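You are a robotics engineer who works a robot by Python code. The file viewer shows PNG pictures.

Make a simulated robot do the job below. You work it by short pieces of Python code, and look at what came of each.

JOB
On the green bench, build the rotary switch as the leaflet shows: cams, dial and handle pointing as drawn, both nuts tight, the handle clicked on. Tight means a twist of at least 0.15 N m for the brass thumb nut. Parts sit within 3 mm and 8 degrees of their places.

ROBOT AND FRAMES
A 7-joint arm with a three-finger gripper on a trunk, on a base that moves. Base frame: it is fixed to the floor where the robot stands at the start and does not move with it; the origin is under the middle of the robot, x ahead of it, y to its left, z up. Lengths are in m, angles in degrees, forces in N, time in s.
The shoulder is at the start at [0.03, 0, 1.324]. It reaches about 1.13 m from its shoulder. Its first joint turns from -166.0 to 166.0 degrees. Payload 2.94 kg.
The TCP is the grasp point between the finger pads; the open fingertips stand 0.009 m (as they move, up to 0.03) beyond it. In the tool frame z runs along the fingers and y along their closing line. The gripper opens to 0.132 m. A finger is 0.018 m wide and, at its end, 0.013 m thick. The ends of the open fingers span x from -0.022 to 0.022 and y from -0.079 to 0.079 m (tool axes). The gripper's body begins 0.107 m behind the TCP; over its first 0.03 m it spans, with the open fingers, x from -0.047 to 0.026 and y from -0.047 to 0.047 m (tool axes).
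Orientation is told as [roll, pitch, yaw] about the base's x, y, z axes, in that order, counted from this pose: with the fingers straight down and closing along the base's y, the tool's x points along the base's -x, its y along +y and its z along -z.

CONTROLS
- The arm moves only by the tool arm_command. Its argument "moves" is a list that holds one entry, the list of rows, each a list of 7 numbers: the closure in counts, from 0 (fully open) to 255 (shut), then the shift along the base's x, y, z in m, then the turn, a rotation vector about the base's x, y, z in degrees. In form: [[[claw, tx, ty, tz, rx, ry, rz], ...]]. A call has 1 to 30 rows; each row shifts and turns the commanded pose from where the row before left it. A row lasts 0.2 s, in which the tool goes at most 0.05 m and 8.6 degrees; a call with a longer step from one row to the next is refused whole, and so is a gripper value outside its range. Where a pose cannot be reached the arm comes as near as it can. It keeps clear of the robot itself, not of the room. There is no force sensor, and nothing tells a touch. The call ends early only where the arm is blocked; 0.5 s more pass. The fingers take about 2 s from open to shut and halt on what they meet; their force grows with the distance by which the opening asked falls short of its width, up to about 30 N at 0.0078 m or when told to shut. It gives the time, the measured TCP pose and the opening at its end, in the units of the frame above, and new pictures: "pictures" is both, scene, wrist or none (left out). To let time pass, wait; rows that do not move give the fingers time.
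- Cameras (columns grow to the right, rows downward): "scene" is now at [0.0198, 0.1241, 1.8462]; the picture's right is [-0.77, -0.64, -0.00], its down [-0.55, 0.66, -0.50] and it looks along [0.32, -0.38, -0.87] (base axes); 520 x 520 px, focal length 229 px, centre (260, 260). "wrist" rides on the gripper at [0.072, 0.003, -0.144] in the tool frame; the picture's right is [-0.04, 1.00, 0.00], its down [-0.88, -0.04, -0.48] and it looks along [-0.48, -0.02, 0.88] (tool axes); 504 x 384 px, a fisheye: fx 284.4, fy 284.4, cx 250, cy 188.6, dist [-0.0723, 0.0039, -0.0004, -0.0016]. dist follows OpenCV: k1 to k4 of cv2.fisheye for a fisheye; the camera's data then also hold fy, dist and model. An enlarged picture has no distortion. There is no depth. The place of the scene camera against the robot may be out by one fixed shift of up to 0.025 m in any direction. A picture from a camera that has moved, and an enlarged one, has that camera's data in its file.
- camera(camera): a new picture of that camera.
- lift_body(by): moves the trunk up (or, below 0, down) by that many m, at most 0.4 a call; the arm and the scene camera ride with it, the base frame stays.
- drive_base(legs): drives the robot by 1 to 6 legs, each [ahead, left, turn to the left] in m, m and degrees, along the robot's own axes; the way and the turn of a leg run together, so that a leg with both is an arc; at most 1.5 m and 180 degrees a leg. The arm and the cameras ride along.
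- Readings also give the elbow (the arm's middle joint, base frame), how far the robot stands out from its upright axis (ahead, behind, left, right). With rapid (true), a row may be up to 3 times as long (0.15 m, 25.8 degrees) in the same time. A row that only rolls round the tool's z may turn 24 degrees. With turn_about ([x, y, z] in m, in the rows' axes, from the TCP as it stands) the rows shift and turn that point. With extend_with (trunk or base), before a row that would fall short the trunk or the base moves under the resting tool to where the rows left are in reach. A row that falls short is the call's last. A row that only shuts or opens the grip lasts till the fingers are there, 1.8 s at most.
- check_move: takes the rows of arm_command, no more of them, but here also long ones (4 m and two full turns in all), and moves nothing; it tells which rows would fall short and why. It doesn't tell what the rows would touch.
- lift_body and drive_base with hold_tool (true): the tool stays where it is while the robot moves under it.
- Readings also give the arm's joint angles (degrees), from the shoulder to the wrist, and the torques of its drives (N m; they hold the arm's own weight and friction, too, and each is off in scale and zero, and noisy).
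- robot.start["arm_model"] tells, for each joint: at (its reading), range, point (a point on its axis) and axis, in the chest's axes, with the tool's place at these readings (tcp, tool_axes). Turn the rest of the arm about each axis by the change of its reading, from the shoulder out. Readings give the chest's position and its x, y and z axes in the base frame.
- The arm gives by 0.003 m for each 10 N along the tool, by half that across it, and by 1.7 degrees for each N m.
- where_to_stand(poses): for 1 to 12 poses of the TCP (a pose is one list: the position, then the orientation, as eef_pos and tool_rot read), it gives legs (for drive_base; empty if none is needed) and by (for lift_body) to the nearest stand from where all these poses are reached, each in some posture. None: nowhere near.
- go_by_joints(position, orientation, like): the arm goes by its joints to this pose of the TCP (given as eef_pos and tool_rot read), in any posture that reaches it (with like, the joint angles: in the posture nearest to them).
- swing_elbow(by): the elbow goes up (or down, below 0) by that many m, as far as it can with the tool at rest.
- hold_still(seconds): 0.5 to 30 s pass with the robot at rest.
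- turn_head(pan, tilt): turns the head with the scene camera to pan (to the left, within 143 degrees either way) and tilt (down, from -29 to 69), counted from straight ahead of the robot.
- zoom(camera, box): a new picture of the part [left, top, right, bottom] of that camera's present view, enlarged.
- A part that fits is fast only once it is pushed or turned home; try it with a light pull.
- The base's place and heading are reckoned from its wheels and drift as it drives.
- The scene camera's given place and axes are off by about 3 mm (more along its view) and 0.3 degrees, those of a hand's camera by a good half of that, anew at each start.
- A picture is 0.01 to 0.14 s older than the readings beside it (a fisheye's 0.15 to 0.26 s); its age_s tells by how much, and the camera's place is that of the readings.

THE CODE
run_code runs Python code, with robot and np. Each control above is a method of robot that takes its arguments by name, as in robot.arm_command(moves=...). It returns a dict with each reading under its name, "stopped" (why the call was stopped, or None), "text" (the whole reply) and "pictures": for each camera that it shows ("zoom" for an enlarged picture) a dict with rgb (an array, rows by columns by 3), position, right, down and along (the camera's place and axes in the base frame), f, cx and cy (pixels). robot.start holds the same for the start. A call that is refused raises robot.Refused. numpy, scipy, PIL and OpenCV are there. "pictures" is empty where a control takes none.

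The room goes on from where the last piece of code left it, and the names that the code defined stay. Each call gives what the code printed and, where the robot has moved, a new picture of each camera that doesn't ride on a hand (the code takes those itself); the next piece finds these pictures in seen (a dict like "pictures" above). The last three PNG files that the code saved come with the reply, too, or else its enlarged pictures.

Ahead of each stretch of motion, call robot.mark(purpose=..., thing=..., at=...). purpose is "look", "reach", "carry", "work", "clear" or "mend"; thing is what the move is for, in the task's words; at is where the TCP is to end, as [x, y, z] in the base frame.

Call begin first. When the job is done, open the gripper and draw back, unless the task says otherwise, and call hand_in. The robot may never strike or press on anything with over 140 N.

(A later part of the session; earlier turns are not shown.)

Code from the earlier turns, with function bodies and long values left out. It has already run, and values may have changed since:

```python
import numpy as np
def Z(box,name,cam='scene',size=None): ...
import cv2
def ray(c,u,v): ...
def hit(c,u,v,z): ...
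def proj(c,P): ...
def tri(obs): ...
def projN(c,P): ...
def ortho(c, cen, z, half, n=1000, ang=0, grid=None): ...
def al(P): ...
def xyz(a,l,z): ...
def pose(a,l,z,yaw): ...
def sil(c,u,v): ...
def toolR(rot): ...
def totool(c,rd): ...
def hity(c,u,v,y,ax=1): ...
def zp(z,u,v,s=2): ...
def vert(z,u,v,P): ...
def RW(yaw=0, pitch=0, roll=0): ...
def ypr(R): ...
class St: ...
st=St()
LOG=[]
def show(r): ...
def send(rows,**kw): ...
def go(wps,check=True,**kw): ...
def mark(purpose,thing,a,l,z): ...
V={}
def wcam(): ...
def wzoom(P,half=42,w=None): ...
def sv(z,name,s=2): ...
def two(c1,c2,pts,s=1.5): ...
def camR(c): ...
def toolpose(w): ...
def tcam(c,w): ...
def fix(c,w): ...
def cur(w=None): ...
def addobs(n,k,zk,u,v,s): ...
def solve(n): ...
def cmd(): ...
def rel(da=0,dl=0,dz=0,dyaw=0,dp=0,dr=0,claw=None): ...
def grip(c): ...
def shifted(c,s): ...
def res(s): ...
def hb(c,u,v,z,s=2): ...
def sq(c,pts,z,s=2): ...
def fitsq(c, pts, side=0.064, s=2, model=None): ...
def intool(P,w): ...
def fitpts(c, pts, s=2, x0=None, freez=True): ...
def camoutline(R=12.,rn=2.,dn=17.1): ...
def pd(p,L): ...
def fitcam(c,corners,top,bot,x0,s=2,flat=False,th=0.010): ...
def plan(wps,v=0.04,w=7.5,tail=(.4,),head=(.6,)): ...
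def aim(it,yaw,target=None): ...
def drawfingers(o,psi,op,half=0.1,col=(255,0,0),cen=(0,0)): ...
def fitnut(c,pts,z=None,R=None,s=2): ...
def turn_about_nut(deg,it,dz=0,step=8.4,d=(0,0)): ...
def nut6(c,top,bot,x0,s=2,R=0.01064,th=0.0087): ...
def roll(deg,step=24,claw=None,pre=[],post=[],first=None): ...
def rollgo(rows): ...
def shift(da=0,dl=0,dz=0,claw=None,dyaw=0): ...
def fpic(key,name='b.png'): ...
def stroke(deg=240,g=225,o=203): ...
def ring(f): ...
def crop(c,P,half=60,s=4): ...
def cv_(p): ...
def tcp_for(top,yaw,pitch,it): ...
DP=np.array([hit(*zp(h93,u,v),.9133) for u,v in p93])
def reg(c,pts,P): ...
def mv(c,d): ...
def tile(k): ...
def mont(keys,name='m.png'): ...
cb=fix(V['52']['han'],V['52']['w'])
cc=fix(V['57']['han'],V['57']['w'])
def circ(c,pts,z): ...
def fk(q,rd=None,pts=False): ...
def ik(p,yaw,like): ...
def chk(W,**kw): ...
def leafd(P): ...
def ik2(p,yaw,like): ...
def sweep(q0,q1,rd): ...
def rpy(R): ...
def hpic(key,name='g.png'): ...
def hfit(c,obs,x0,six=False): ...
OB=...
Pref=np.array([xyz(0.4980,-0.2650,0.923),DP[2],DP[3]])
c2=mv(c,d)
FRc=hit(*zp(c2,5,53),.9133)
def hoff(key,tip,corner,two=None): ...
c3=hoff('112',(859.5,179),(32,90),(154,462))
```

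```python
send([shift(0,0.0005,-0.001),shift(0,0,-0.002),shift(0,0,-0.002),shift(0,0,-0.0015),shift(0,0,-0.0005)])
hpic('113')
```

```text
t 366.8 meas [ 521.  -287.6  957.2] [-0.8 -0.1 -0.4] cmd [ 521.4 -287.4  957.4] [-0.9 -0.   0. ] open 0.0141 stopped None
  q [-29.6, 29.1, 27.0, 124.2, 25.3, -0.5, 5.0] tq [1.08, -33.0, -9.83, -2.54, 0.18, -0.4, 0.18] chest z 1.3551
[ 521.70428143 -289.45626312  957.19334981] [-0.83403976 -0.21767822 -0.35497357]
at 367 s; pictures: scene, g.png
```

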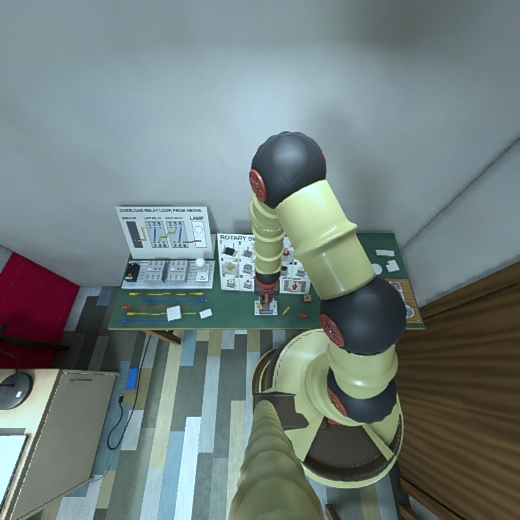

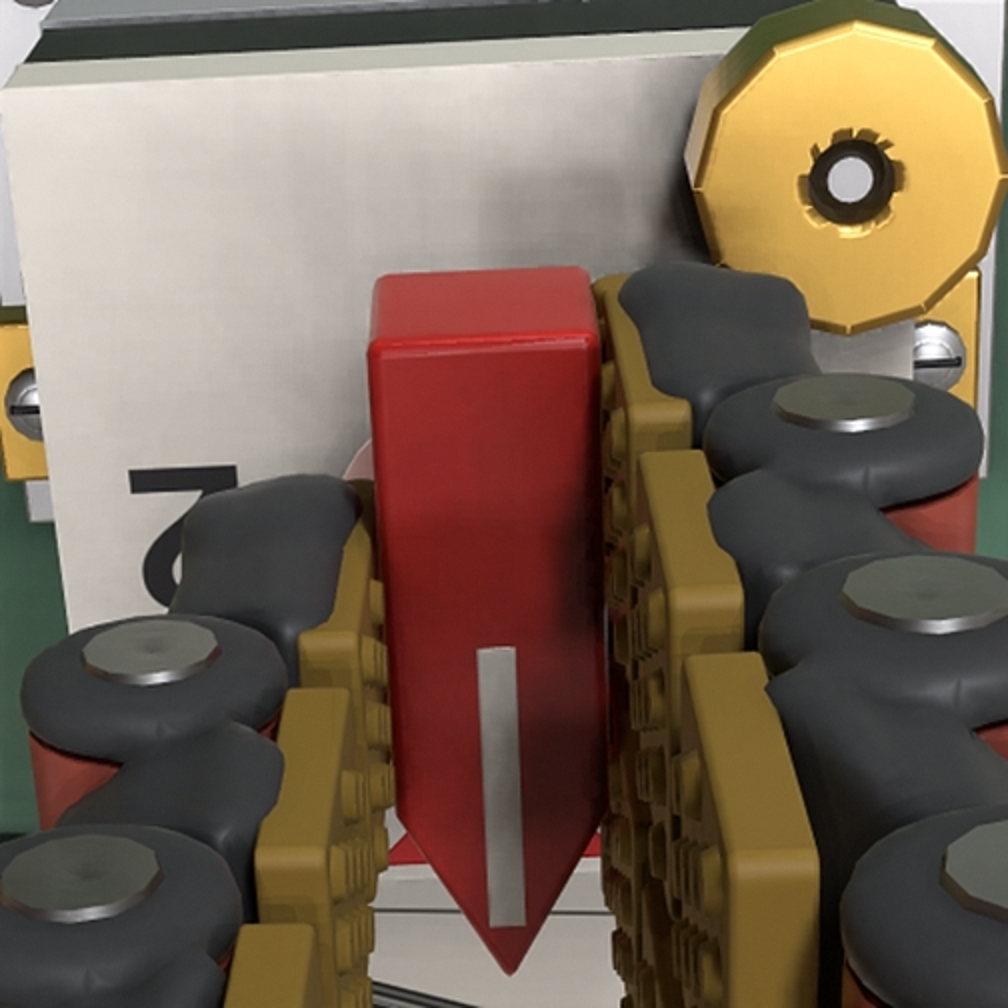

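```python
c3=hoff('113',(850,179.5),(0,88),(128,467));x,R=hfit(c3,OB,[523,-288,946,0])
mark('work','red handle: press on until it clicks',0.5214,-0.2874,0.953)
send([shift(0,0,-0.002)]*5+[shift(0,0,0)])
hpic('114')
```

```text
cam shift [ 0.22 -0.13  1.26] res 0.27
top [ 524.14 -289.74  947.69] dir -0.72 lean [0. 0.] bottom [ 524.14 -289.74  919.69] rms 0.54
t 368.2 meas [ 522.  -289.3  950.5] [-0.9  0.1 -0.1] cmd [ 521.4 -287.4  947.4] [-0.9 -0.   0. ] open 0.0141 stopped None
  q [-29.5, 27.7, 31.2, 121.3, 25.0, -0.3, 5.3] tq [-0.23, -25.92, -7.1, -1.42, 0.13, 0.02, 0.03] chest z 1.3554
[ 522.34583765 -289.22660651  950.31344836] [-0.95369793 -0.03024884 -0.14437421]
at 368 s; pictures: scene, g.png
```

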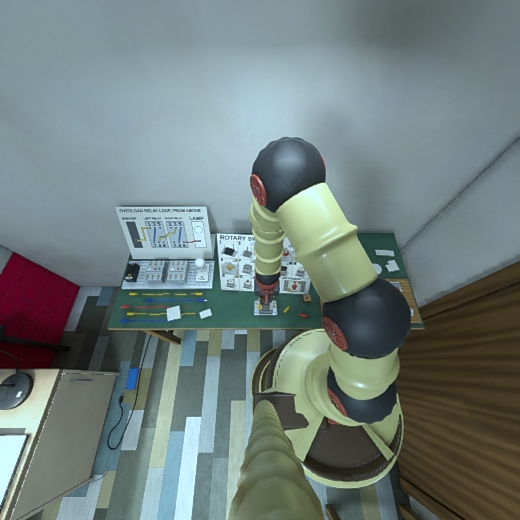

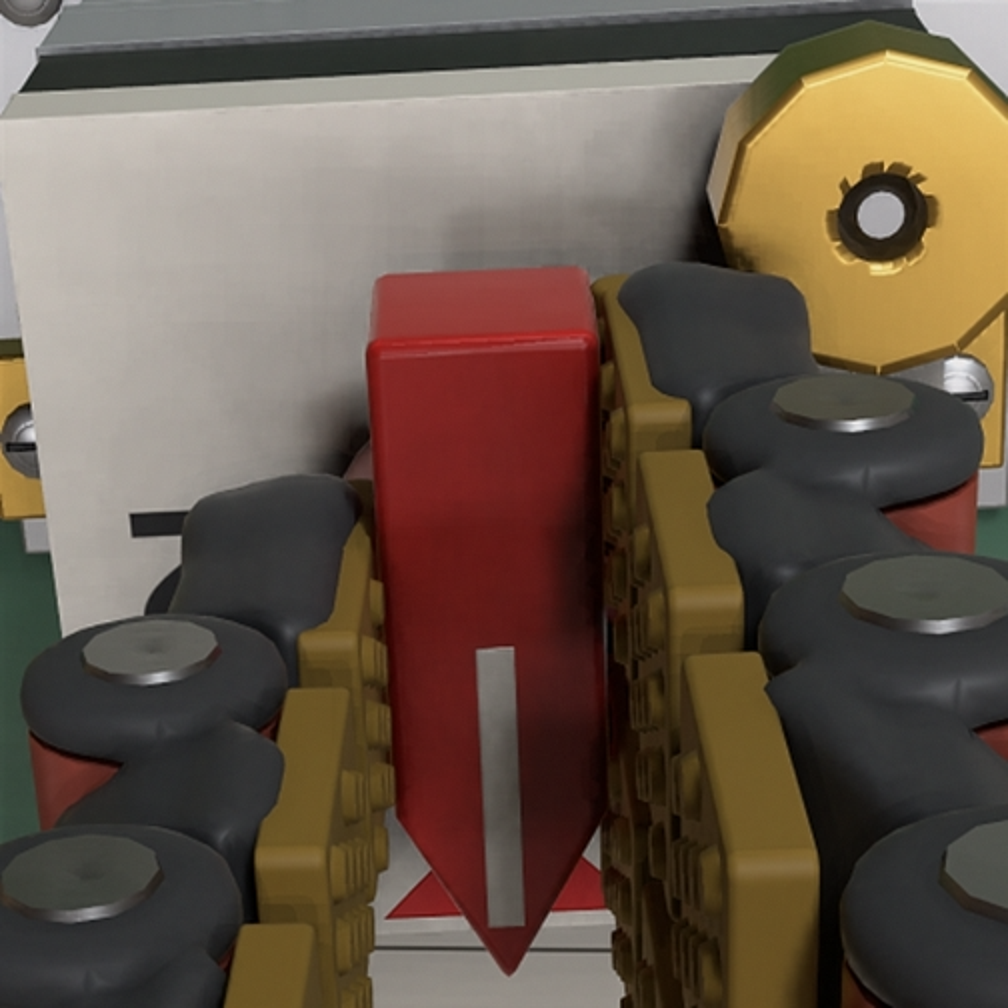

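```python
w=V['114']['w'];c=fix(V['114']['f'],w)
nf=fitnut(c,[(888,48),(968,63),(957,352),(878,373),(807,355),(718,227),(748,142),(809,77)],R=0.01048)
d=reg(c,[(881,214),(130,514),(384,919)],np.array([Pref[0],DP[3],hit(*zp(fix(V['94']['h'],V['94']['w']),613,729),.9133)*0+xyz(0.5540,-0.3005,0.9133)]))
x,R=hfit(mv(c,d),OB,[523,-288,941,0])
print('raw');x,R=hfit(c,OB,[523,-288,941,0]);print('handle top - nut top',x[2]-nf[2]*1000,' => hub bottom over dial',x[2]-28-(nf[2]*1000-11))
print(al(DP[0])*1000,al(DP[1])*1000,hb(c,384,919,.9133))
```

```text
nut [ 499.31 -262.89] z 922.3 R 10.48 vertex ang 29.5 res 0.35
cam shift [-0.91 -1.31  0.37] res 0.41
top [ 523.67 -290.65  940.  ] dir -0.89 lean [0. 0.] bottom [ 523.67 -290.65  912.  ] rms 0.55
raw
top [ 524.58 -289.34  939.62] dir -0.89 lean [0. 0.] bottom [ 524.58 -289.34  911.62] rms 0.55
handle top - nut top 17.31971817727549  => hub bottom over dial 0.31971817727549023
[ 543.36020207 -291.0447531   913.3       ] [ 553.75012765 -281.28188398  913.3       ] [ 554.5 -299.7  913.3]
at 368 s; pictures: none, as the robot has not moved
```

```python
send([shift(0,0,-0.0015),shift(0,0,-0.0015)])
hpic('115',None)
send([shift(0,0,0.004),shift(0,0,0.004),shift(0,0,0.0018),shift(0,0,0)])
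hpic('116')
def tipc(k,u,v):
    im=V[k]['f']['rgb'];g=im.astype(float);m=(g.min(2)>130)&((g.max(2)-g.min(2))<25)
    n_,lab,stt,cen=cv2.connectedComponentsWithStats(m.astype(np.uint8))
    return [(cen[i]*2).round(1) for i in range(1,n_) if 150<stt[i,4]<1200 and abs(cen[i][0]-u)<40 and abs(cen[i][1]-v)<50]
for k in ['113','114','115','116']: print(k,tipc(k,440,105))
```

```text
t 368.9 meas [ 522.  -289.3  950.5] [-0.9  0.1 -0.1] cmd [ 521.4 -287.4  944.4] [-0.9 -0.   0. ] open 0.0141 stopped None
  q [-29.5, 27.9, 31.0, 121.3, 25.0, -0.3, 5.3] tq [-0.9, -20.45, -6.32, -1.23, 0.3, 0.03, 0.02] chest z 1.3556
[ 522.33847013 -289.21234831  950.25376768] [-0.95441289  0.00285254 -0.12223959]
t 369.8 meas [ 521.9 -287.9  954.3] [-0.9  0.2 -0.2] cmd [ 521.4 -287.4  954.2] [-0.9 -0.   0. ] open 0.0141 stopped None
  q [-29.7, 28.0, 29.7, 122.5, 25.0, -0.6, 5.5] tq [1.42, -32.34, -9.38, -1.58, 0.28, -0.09, 0.06] chest z 1.3553
[ 522.72031122 -289.23343188  954.53764799] [-0.96579905  0.05857929 -0.2953704 ]
113 [array([849.3, 179. ])]
114 [array([880.2, 213.9])]
115 [array([880.2, 214. ])]
116 [array([876. , 212.7])]
at 370 s; pictures: scene, g.png
```

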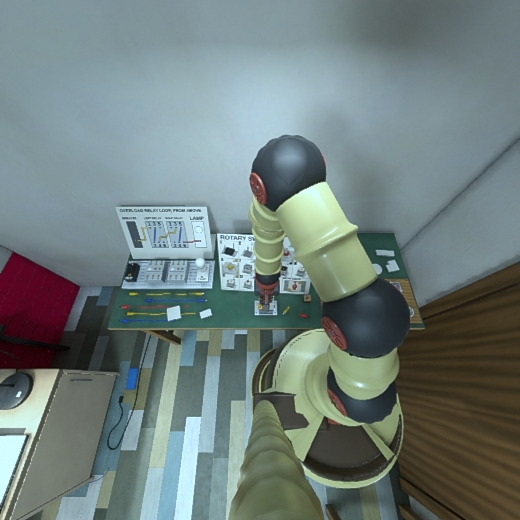

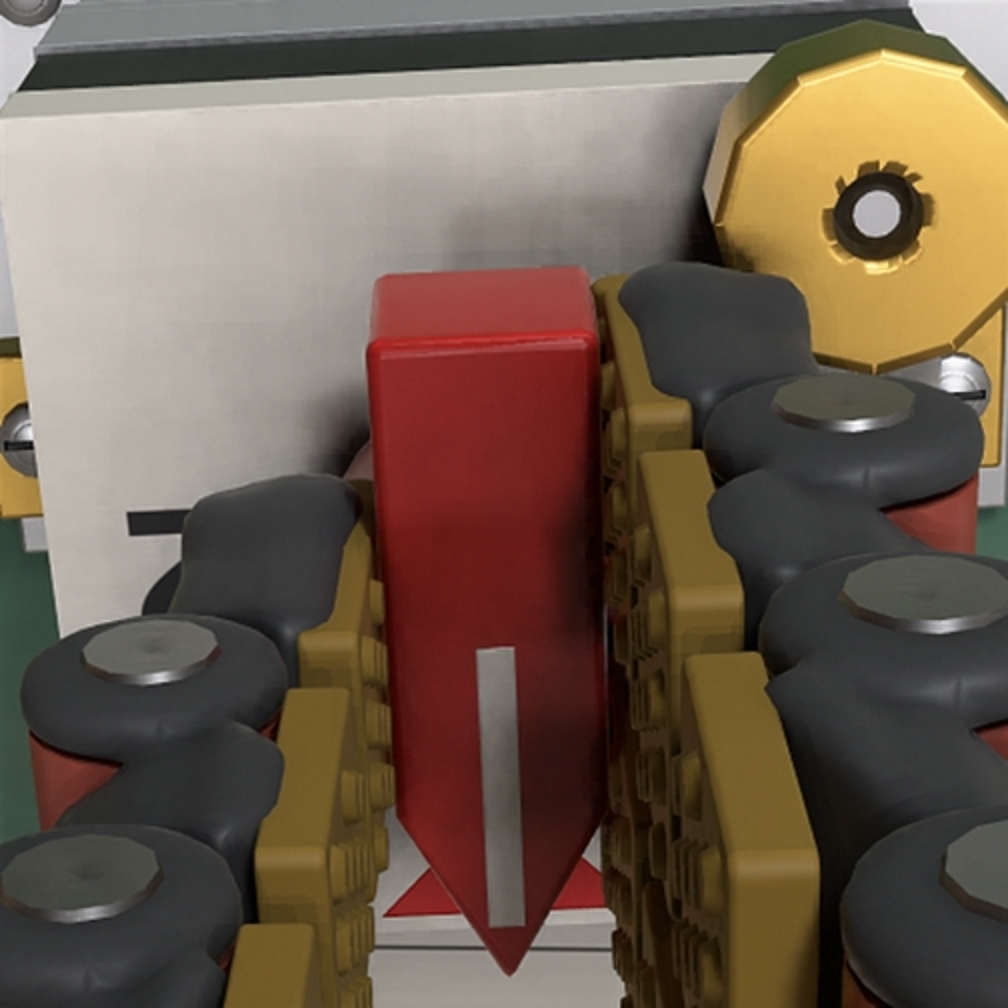

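```python
r=robot.hold_still(seconds=0.5);st.rd=r;print(al(np.array(r['eef_pos']))*1000,r['joint torques'])
hpic('117');print(tipc('117',440,105))
sv(V['1']['sp'],'a.png');sv(V['2']['base'],'b.png')
```

```text
[ 521.88451035 -288.32295755  953.9       ] [0.96, -32.22, -8.88, -1.18, 0.39, -0.03, 0.16]
[ 522.12686779 -288.60958798  953.76605227] [-0.96033341  0.00876488 -0.18719791]
[array([860.7, 209.4])]
at 370 s; pictures: scene, g.png, a.png, b.png
```

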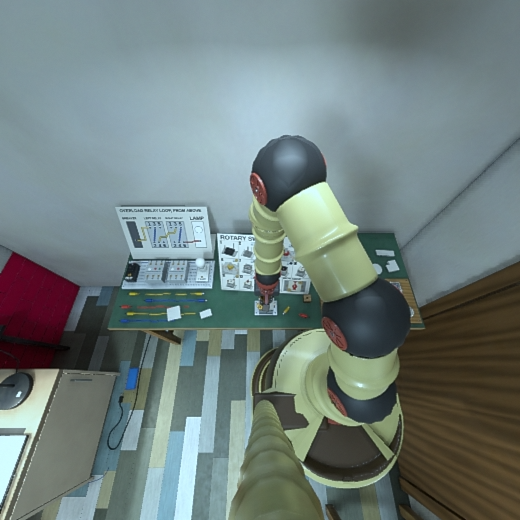

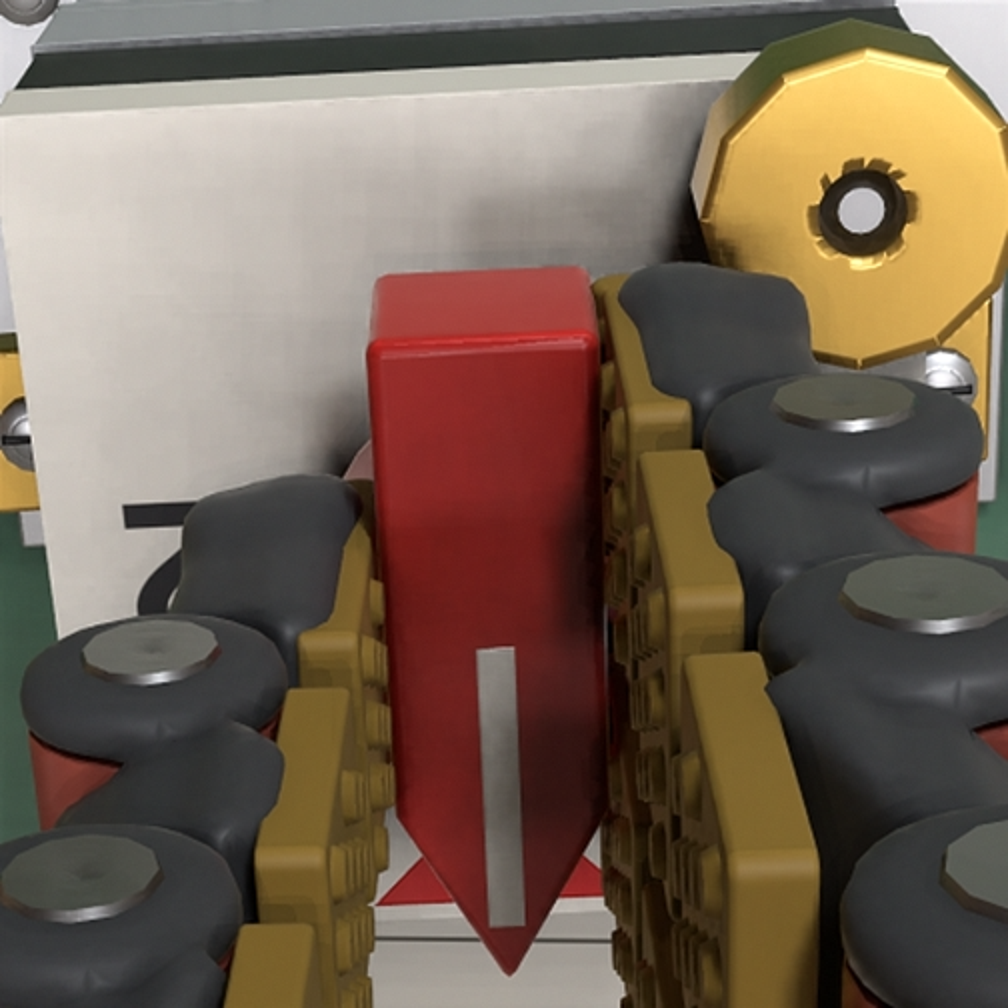

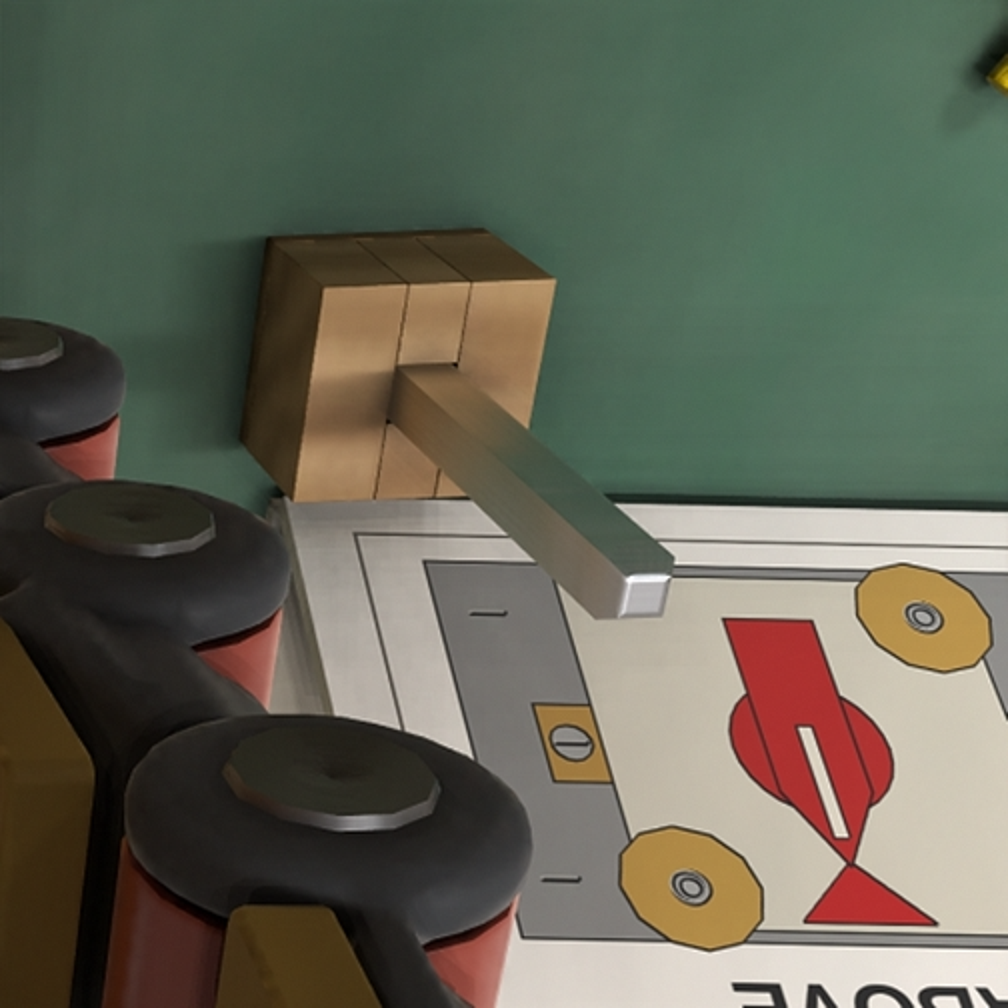

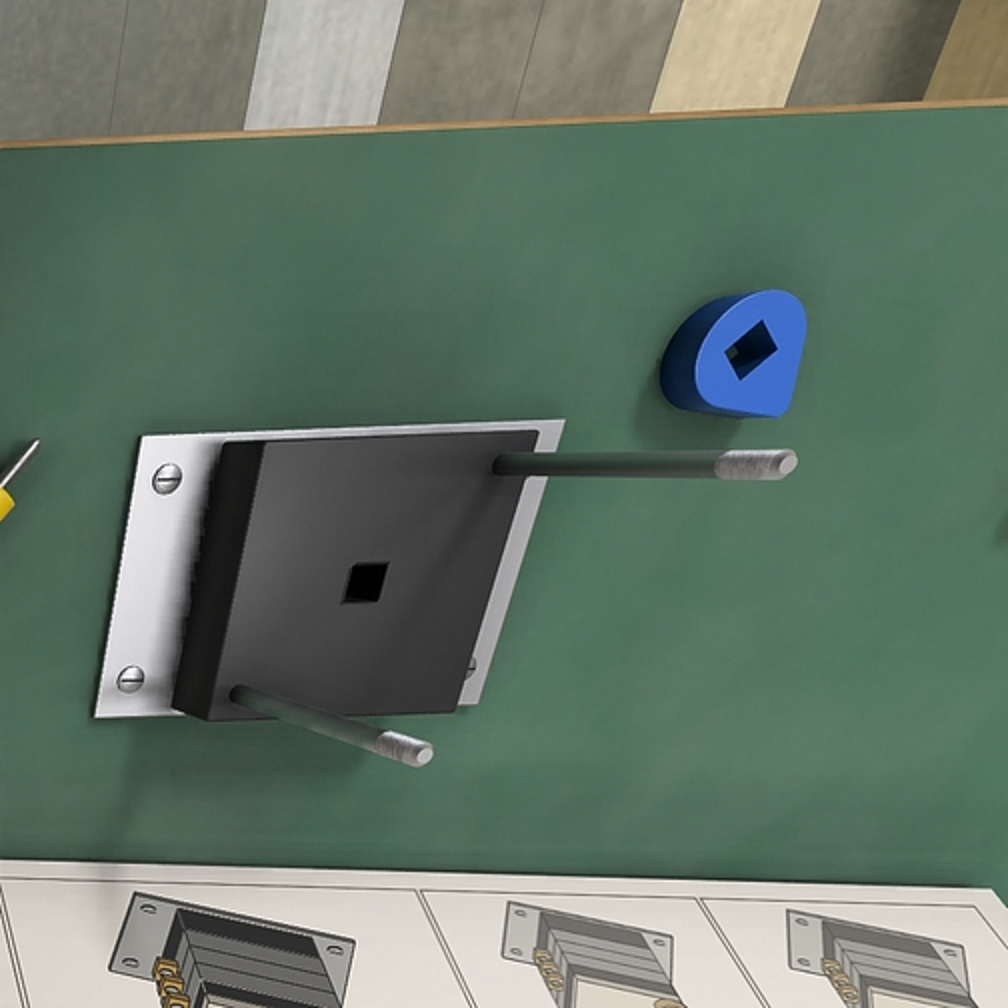

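```python
for x in LOG[:22]:
    r=x[3];print((x[0]*1000).round(1),x[1].round(0),x[2],(al(np.array(r['eef_pos']))*1000).round(1),r['opening'],r['joint torques'][1])
for x in LOG[58:65]:
    r=x[3];print((x[0]*1000).round(1),x[1].round(0),x[2],(al(np.array(r['eef_pos']))*1000).round(1),r['opening'],r['joint torques'][1])
z=robot.zoom(camera='scene',box=[236,262,280,306])['pictures']['zoom'];sv(z,'s.png')
sv(V['3']['f'],'a.png');sv(V['62']['h'],'b.png')
```

```text
[ 500. -640. 1060.] [-0. -0.  0.] 160 [ 499.  -638.8 1064.4] 0.0489 -20.47
[ 560. -493. 1030.] [-0. -0.  0.] 178 [ 561.6 -491.3 1033.8] 0.0399 -22.75
[ 569.7 -484.2  917. ] [ 0. -0.  0.] 196 [ 569.4 -485.1  916.9] 0.0305 -29.06
[ 569.7 -482.9  917. ] [ 0. -0.  0.] 255 [ 569.3 -483.7  916.6] 0.008 -29.74
[ 531.5 -288.   977. ] [ 0. -0.  0.] 255 [ 532.7 -288.7  975. ] 0.008 -27.63
[ 530.  -286.2  936.2] [ 0. -0.  0.] 255 [ 531.2 -285.5  936.9] 0.008 -26.97
[ 530.5 -288.4  932.2] [ 0. -0.  0.] 255 [ 530.9 -287.8  935.8] 0.008 -20.43
[ 530.5 -288.4  937.7] [ 0. -0.  0.] 255 [ 531.  -289.4  937. ] 0.008 -29.75
[ 530.5 -288.7  921.7] [ 0. -0.  0.] 255 [ 530.9 -288.7  919.9] 0.008 -29.3
[ 530.5 -288.7  916.2] [ 0. -0.  0.] 255 [ 531.8 -288.5  919.2] 0.008 -23.76
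[ 530.5 -288.7  916.2] [ 0. -0.  0.] 205 [ 530.6 -288.   915.2] 0.0255 -29.45
[ 800. -660. 1060.] [ 0. -0.  0.] 90 [ 801.1 -661.6 1059.6] 0.0844 -43.33
[ 869.7 -691.5  895. ] [-44.  -0.   0.] 90 [ 868.9 -691.8  894.3] 0.0844 -52.06
[ 868.3 -691.1  855. ] [-44.  -0.   0.] 160 [ 868.6 -691.7  853.8] 0.0637 -53.11
[ 524.3 -288.7  985. ] [-90.  -0.   0.] 160 [ 524.4 -288.1  983.9] 0.0637 -25.69
[ 523.9 -291.   959. ] [-90.  -0.   0.] 160 [ 523.2 -289.2  958.8] 0.0637 -27.16
[ 523.3 -290.5  946. ] [-90.  -0.   0.] 160 [ 523.7 -289.8  944.5] 0.0637 -28.67
[ 523.3 -290.5  874.8] [-90.  -0.   0.] 160 [ 523.6 -289.3  876.7] 0.0637 -24.27
[ 523.3 -290.5  874.8] [-90.  -0.   0.] 108 [ 523.6 -290.5  875.1] 0.0761 -29.12
[460. 190. 970.] [ 5. -0.  0.] 170 [458.3 191.4 970. ] 0.045 -52.17
[478. 251. 925.] [22. -0.  0.] 170 [479.1 251.1 923.7] 0.045 -57.12
[493.2 252.  857.5] [37. -0.  0.] 230 [492.8 252.  855.3] 0.0235 -56.5
[ 874.  -793.5  905. ] [-87.  -0.   0.] 102 [ 875.5 -794.6  904.6] 0.0793 -55.21
[ 876.8 -792.4  853.3] [-87.  -0.   0.] 160 [ 876.2 -793.5  852.1] 0.0635 -56.64
[ 523.1 -287.8  957.5] [-90.  -0.   0.] 160 [ 523.4 -288.1  956.9] 0.0635 -26.27
[ 523.5 -288.2  944.5] [-90.  -0.   0.] 160 [ 524.1 -288.8  944.9] 0.0635 -27.89
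[ 523.5 -288.2  932. ] [-90.  -0.   0.] 160 [ 524.1 -289.7  934.1] 0.0635 -23.79
[ 523.5 -288.2  932. ] [-90.  -0.   0.] 108 [ 523.7 -289.   931. ] 0.0765 -28.85
[ 770.5 -628.7  890. ] [ 8. -0.  0.] 190 [ 772.1 -630.   889.8] 0.0338 -45.15
at 370 s; pictures: s.png, a.png, b.png
```

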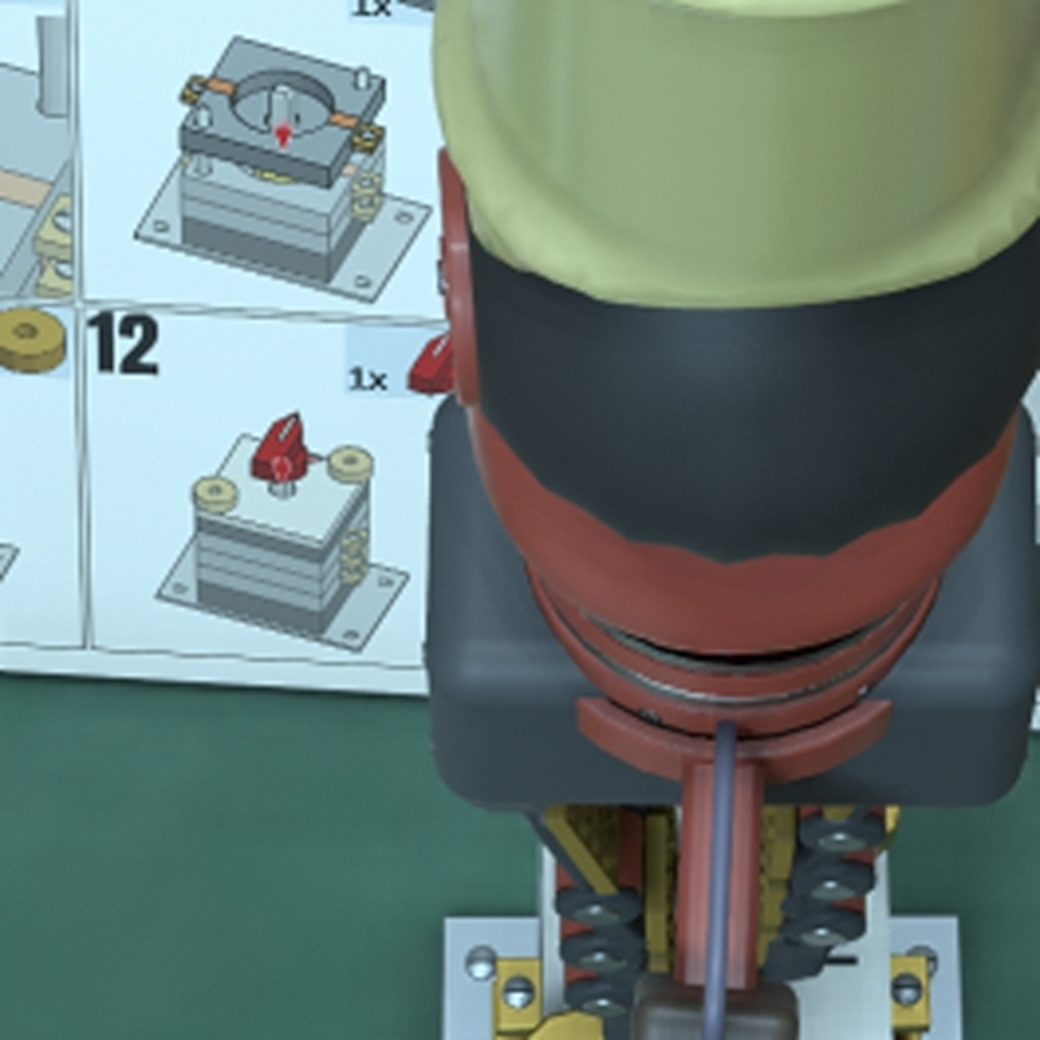

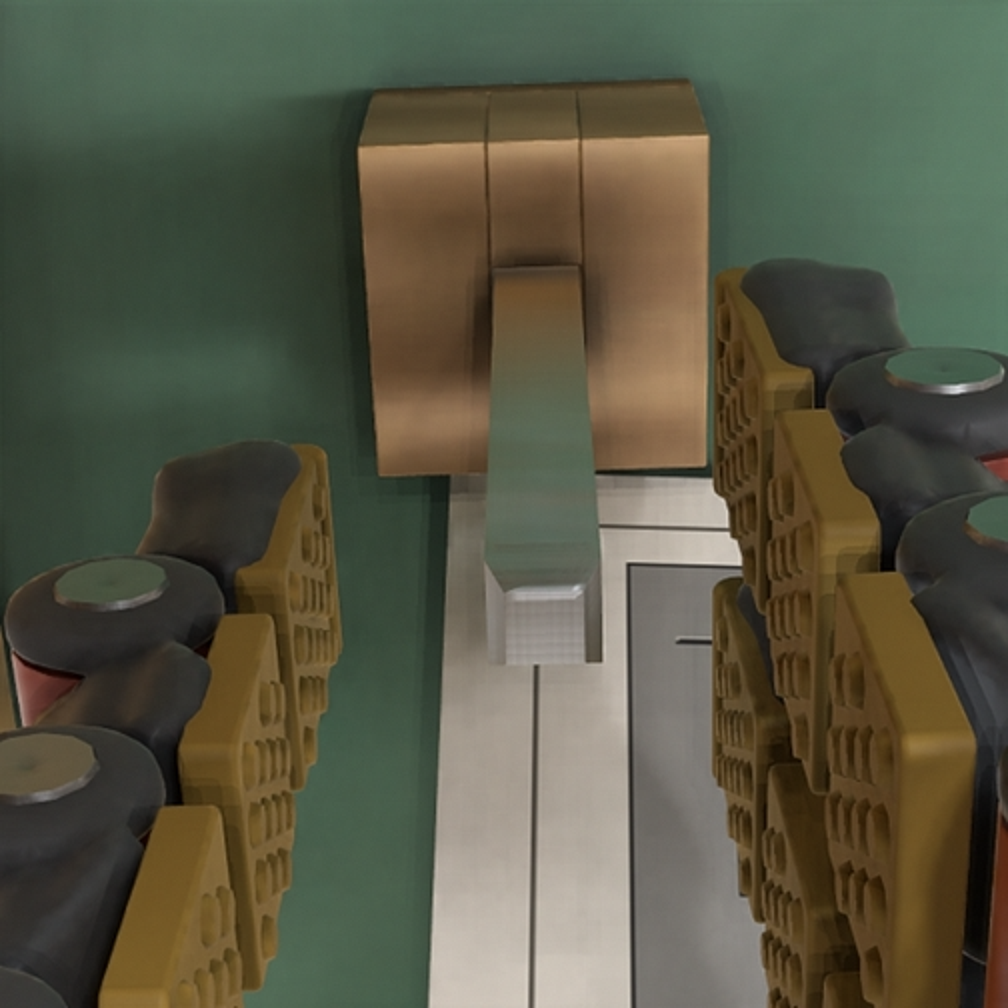

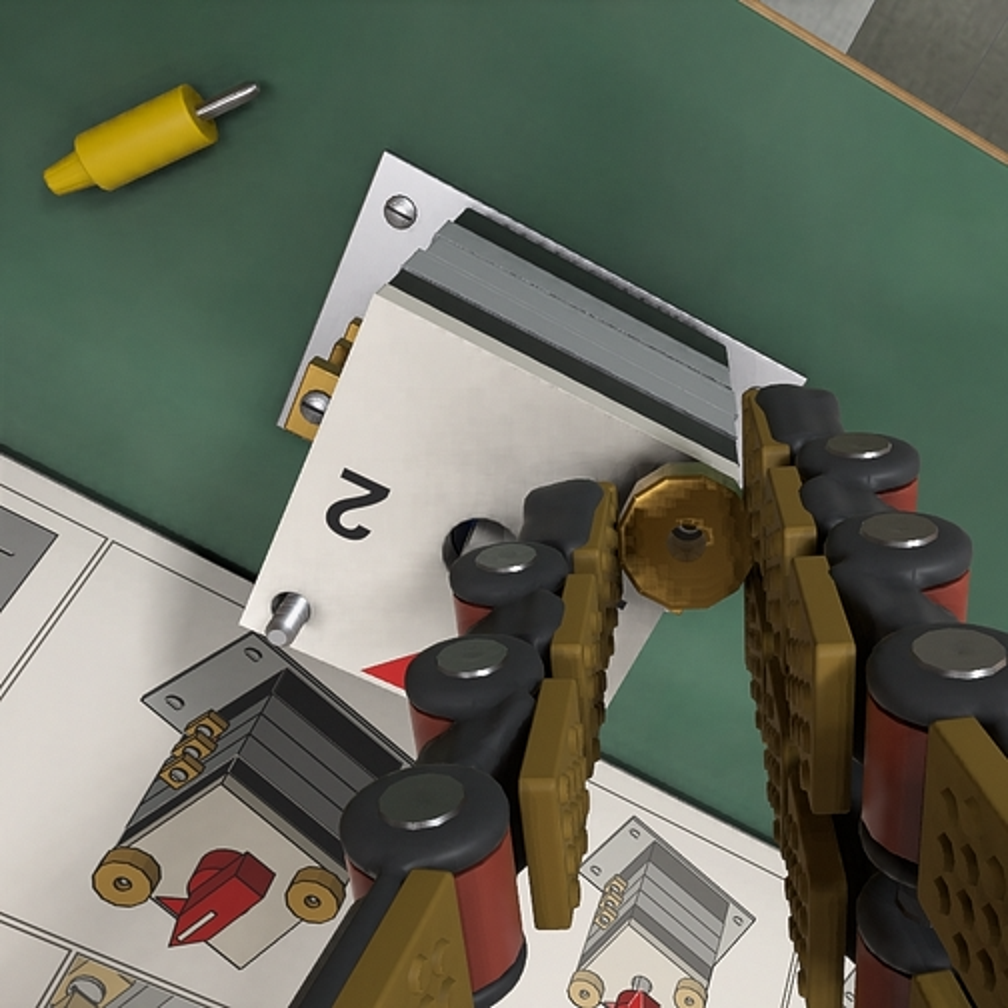

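```python
mark('work','red handle: check that it holds the spindle',0.5214,-0.2914,0.962)
send([shift(0,0,0.004),shift(0,0,0.0038),shift(0,0,0)])
hpic('118',None)
send([shift(0,-0.002,0),shift(0,-0.002,0),shift(0,0,0),shift(0,0,0)])
hpic('119')
```

```text
t 371.0 meas [ 520.4 -287.   963.2] [-0.8 -0.  -0.1] cmd [ 521.4 -287.4  962. ] [-0.9 -0.   0. ] open 0.0141 stopped None
  q [-29.6, 28.3, 27.1, 124.5, 25.0, -0.1, 5.4] tq [2.91, -32.31, -8.02, -1.08, 0.22, -0.15, -0.07] chest z 1.3553
[ 520.68620564 -289.31098153  962.00344467] [-0.915268    0.04344171 -0.0970884 ]
t 371.9 meas [ 520.3 -290.5  962.4] [-0.8 -0.  -0.1] cmd [ 521.4 -291.4  962. ] [-0.9 -0.   0. ] open 0.0141 stopped None
  q [-29.1, 27.8, 27.9, 124.3, 24.7, -0.2, 5.2] tq [0.77, -31.41, -9.68, -0.99, 0.35, -0.41, 0.21] chest z 1.3552
[ 521.15356682 -291.16747462  962.0343476 ] [-0.8612185  -0.01638868 -0.18944687]
at 372 s; pictures: scene, g.png
```

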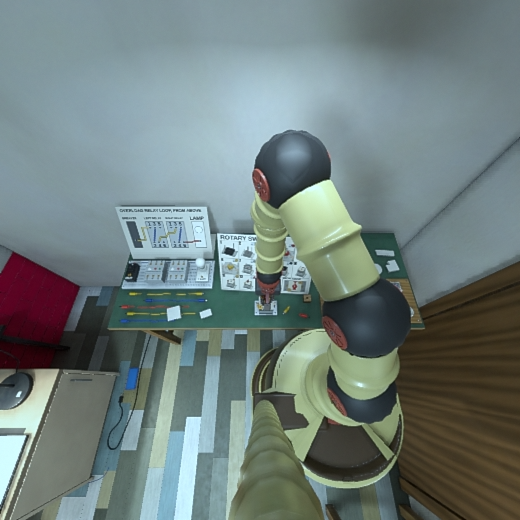

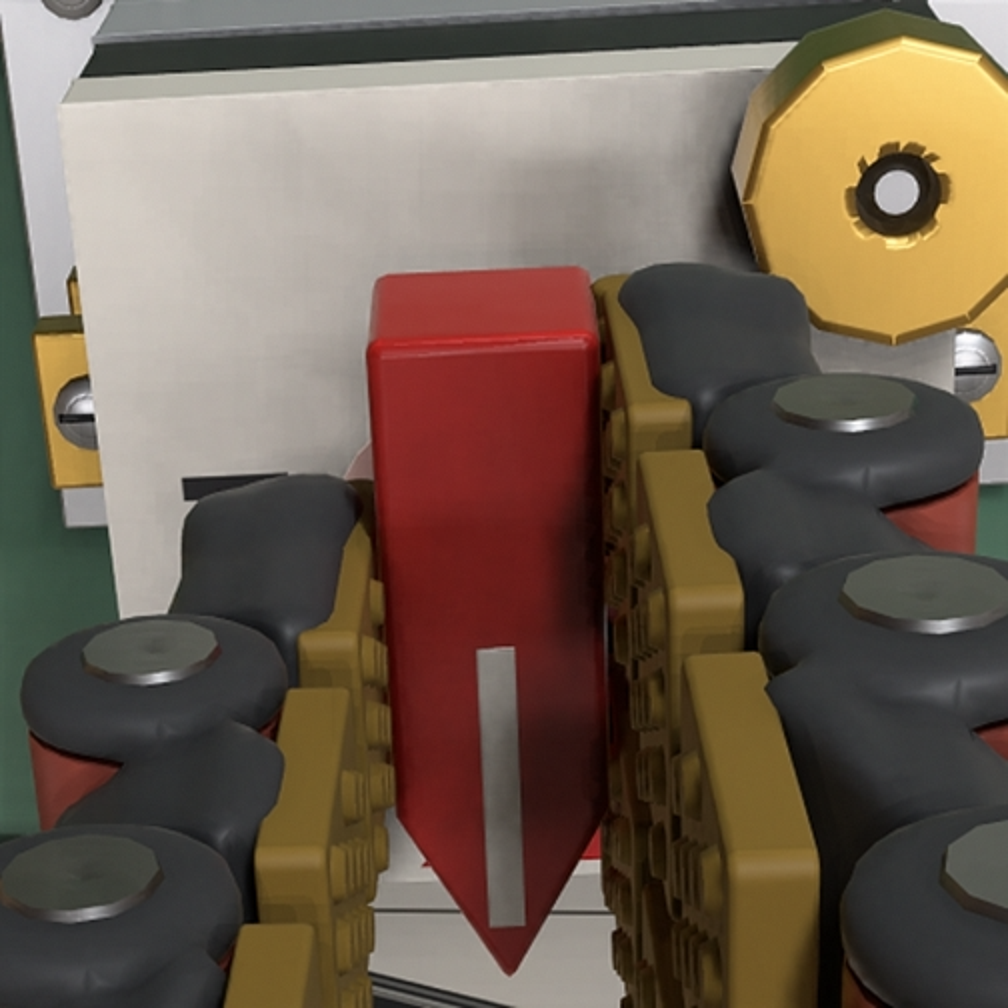

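```python
c3=hoff('119',(896,191),(61,103),(182,478));x,R=hfit(c3,OB,[523,-288,951,0]);X119=x
# handle's height from oblique stored views
obs52={'s_in_front':(548,467),'s_in_back':(571,478),'s_tip_front':(574,233),'s_tip_back':(599,246),'tail_front':(474,650),'tail_back':(606,708),'sh_front':(508,306),'sh_back':(646,371),'tip':(598,186)}
obs57={'s_in_front':(532,572),'s_in_back':(520,601),'s_tip_front':(804,700),'s_tip_back':(794,730),'tail_front':(273,369),'tail_back':(219,532),'sh_front':(729,578),'sh_back':(656,741),'tip':(862,741)}
for c_,o,rim in [(cb,obs52,[(735,378),(780,435),(796,500),(775,570),(720,600)]),(cc,obs57,[(540,394),(590,353),(660,336),(735,354),(800,412),(830,490)])]:
    x,R=hfit(c_,o,[775,-690,851,68])
    for dz in (24,26,28):
        q,e=circ(c_,rim,(x[2]-dz)/1000);print('   h',dz,'centre off',(q[:2]-x[:2]).round(2),'R',q[2])
c97=fix(V['97']['f'],V['97']['w'])
for t in (5,6,8,10): print('dial thick',t,hb(c97,403,215,.9133),hb(c97,410,162,.9133-t/1000))
```

```text
cam shift [-1.29 -2.06 -0.64] res 0.11
top [ 522.08 -293.36  950.74] dir -0.79 lean [0. 0.] bottom [ 522.08 -293.36  922.74] rms 0.57
top [ 773.93 -690.85  850.55] dir 67.83 lean [0. 0.] bottom [ 773.93 -690.85  822.55] rms 1.16
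   h 24 centre off [ 1.24 -0.95] R 11.73
   h 26 centre off [ 0.37 -0.67] R 11.83
   h 28 centre off [-0.51 -0.39] R 11.94
top [ 774.22 -689.34  849.24] dir 67.95 lean [0. 0.] bottom [ 774.22 -689.34  821.24] rms 1.86
   h 24 centre off [-1.2   0.35] R 11.71
   h 26 centre off [-0.5  -0.13] R 11.83
   h 28 centre off [ 0.2  -0.62] R 11.94
dial thick 5 [ 555.8 -322.4  913.3] [ 555.7 -323.4  908.3]
dial thick 6 [ 555.8 -322.4  913.3] [ 555.6 -323.   907.3]
dial thick 8 [ 555.8 -322.4  913.3] [ 555.5 -322.4  905.3]
dial thick 10 [ 555.8 -322.4  913.3] [ 555.4 -321.7  903.3]
at 372 s; pictures: none, as the robot has not moved
```

```python
def sh(k1,k2,box):
    x0,y0,x1,y1=[v//2 for v in box]
    def pre(k):
        im=V[k]['f']['rgb'].astype(np.float32);g=im[...,0]/(im.sum(2)+1)
        return cv2.GaussianBlur(g,(0,0),1.0)[y0:y1,x0:x1]
    M=np.eye(2,3,dtype=np.float32)
    try: cv2.findTransformECC(pre(k1),pre(k2),M,cv2.MOTION_TRANSLATION,(3,100,1e-6),None,1)
    except Exception as e: return None
    return (M[:,2]*2).round(2)
for k in ['112','113','114','115','116','117','118','119']:
    print(k,'stripe in',sh('111',k,(460,625,540,690)),'stripe tip',sh('111',k,(484,890,532,940)),'tail',sh('111',k,(350,255,420,330)),'finger',sh('111',k,(640,430,730,620)))
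```

```text
112 stripe in [-0.   -0.04] stripe tip [ 0.03 -0.13] tail [-0.53  0.15] finger [0.25 0.17]
113 stripe in [-0.05 -0.01] stripe tip [ 0.1  -0.35] tail [-0.41  0.12] finger [ 0.03 -0.02]
114 stripe in [-1.15  0.31] stripe tip [-0.73 -0.29] tail [-1.2   0.37] finger [-0.24  0.07]
115 stripe in [-1.16  0.33] stripe tip [-0.77 -0.42] tail [-1.33  0.36] finger [-0.14  0.19]
116 stripe in [-0.82  0.77] stripe tip [-0.5  -0.36] tail [-1.11  0.16] finger [0.08 0.03]
117 stripe in [-0.62  0.8 ] stripe tip [-0.36 -0.28] tail [-0.78  0.35] finger [-0.05  0.1 ]
118 stripe in [-0.45  0.72] stripe tip [-0.21  0.03] tail [-0.85  0.28] finger [0.07 0.1 ]
119 stripe in [-0.46  0.77] stripe tip [-0.27 -0.01] tail [-0.81  0.24] finger [-0.11 -0.03]
at 372 s; pictures: none, as the robot has not moved
```

```python
mark('work','red handle: press on until it clicks',0.5210,-0.2875,0.950)
send([shift(-0.0002,0.0022,0.0003),shift(-0.0001,0.0017,0),shift(0,0,-0.0013),shift(0,0,-0.003),shift(0,0,-0.003),shift(0,0,-0.003),shift(0,0,-0.003),shift(0,0,-0.002),shift(0,0,0)])
hpic('120',None);print(tipc('120',440,105))
if st.rd['eef_pos'][2]<0.9525:
    send([shift(0,0,-0.002)]*4+[shift(0,0,0)]*2)
    hpic('121');print(tipc('121',440,105))
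```

```text
t 373.8 meas [ 523.2 -289.7  950.1] [-0.8 -0.  -0.1] cmd [ 521.1 -287.5  947. ] [-0.9 -0.   0. ] open 0.0141 stopped None
  q [-29.4, 27.1, 32.1, 120.8, 24.8, -0.2, 5.5] tq [0.73, -25.77, -7.32, -0.78, 0.26, -0.05, 0.03] chest z 1.3554
[ 522.2539878  -289.65393195  951.16758127] [-0.93527947  0.01908942 -0.02574594]
[array([880.5, 213.2])]
t 375.1 meas [ 521.4 -289.2  948.6] [-0.7  0.2  0.1] cmd [ 521.1 -287.5  939. ] [-0.9 -0.   0. ] open 0.0141 stopped None
  q [-29.5, 27.4, 32.4, 120.3, 24.8, -0.4, 5.5] tq [0.17, -15.74, -3.15, -1.38, 0.23, -0.19, -0.01] chest z 1.3561
[ 521.70515692 -289.35853214  948.34641274] [-9.73979504e-01  2.39481426e-01 -1.61791701e-05]
[array([884.4, 223.6])]
at 375 s; pictures: scene, g.png
```

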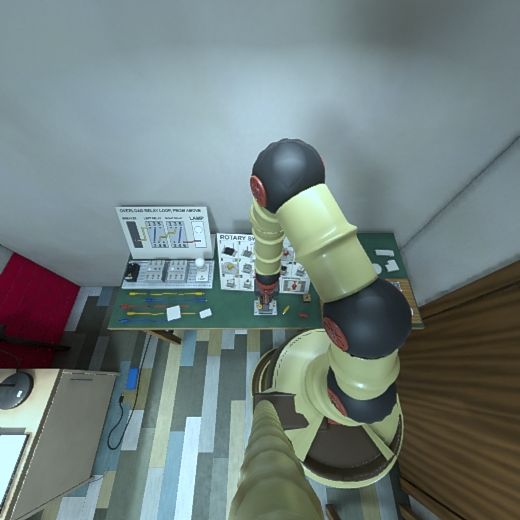

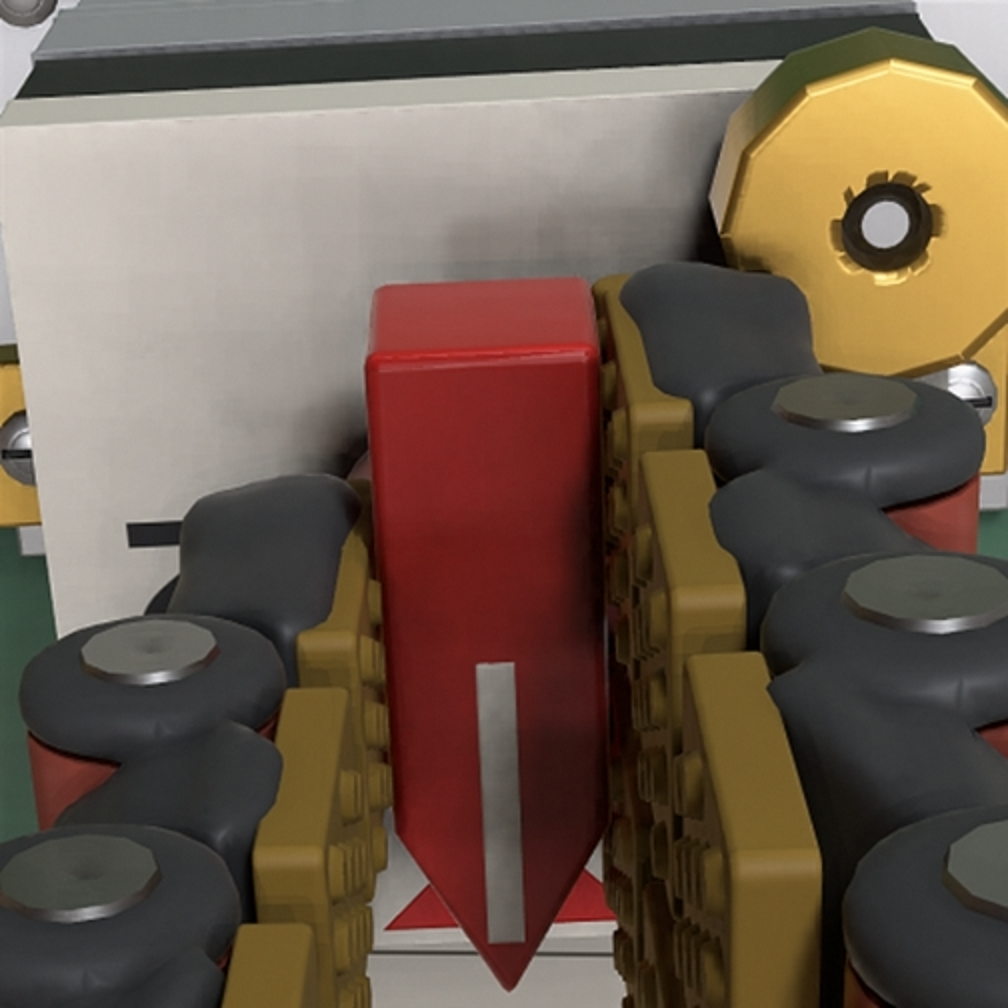

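```python
import copy
def track(k0,k1,pts,half=14):
    a=V[k0]['f']['rgb'].astype(np.float32);b=V[k1]['f']['rgb'].astype(np.float32);out=[]
    for u,v in pts:
        x,y=int(u/2),int(v/2);x=max(x,half)
        T=a[y-half:y+half,x-half:x+half];S=b[max(0,y-half-14):y+half+14,max(0,x-half-10):x+half+10]
        T4=cv2.resize(T,None,fx=4,fy=4,interpolation=cv2.INTER_CUBIC);S4=cv2.resize(S,None,fx=4,fy=4,interpolation=cv2.INTER_CUBIC)
        m=cv2.matchTemplate(S4,T4,cv2.TM_CCOEFF_NORMED);_,mx,_,loc=cv2.minMaxLoc(m)
        dx=loc[0]/4+max(0,x-half-10)-(x-half);dy=loc[1]/4+max(0,y-half-14)-(y-half);out.append((2*dx,2*dy,round(mx,3)))
    return out
P0={'stripe in':(495,647),'stripe tip':(507,926),'tail':(376,276),'tail top':(385,343),'rod':(881,214),'2':(135,520),'tri':(395,915)}
for k in ['115','120','121']:
    print(k,dict(zip(P0,track('114',k,list(P0.values()),10))))
z=robot.zoom(camera='wrist',box=[255,115,305,165])['pictures']['zoom'];sv(z,'z.png')
z=robot.zoom(camera='wrist',box=[215,130,255,170])['pictures']['zoom'];sv(z,'y.png')
```

```text
115 {'stripe in': (0.0, 0.0, 0.999), 'stripe tip': (0.0, 0.0, 0.999), 'tail': (0.0, 0.0, 0.999), 'tail top': (0.0, 0.0, 0.998), 'rod': (0.0, 0.0, 0.993), '2': (0.0, 0.0, 1.0), 'tri': (0.0, 0.0, 0.996)}
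120 {'stripe in': (0.0, 0.0, 0.998), 'stripe tip': (0.5, 0.0, 0.995), 'tail': (0.0, 0.0, 0.999), 'tail top': (0.0, 0.0, 0.996), 'rod': (0.5, -1.0, 0.988), '2': (0.0, 0.0, 0.998), 'tri': (0.5, 0.0, 0.996)}
121 {'stripe in': (-0.5, 15.5, 0.989), 'stripe tip': (0.0, 15.5, 0.993), 'tail': (-1.0, 10.5, 0.994), 'tail top': (-1.5, 13.0, 0.989), 'rod': (4.5, 9.5, 0.987), '2': (-3.0, 10.0, 0.997), 'tri': (-0.5, 11.5, 0.989)}
at 375 s; pictures: z.png, y.png
```

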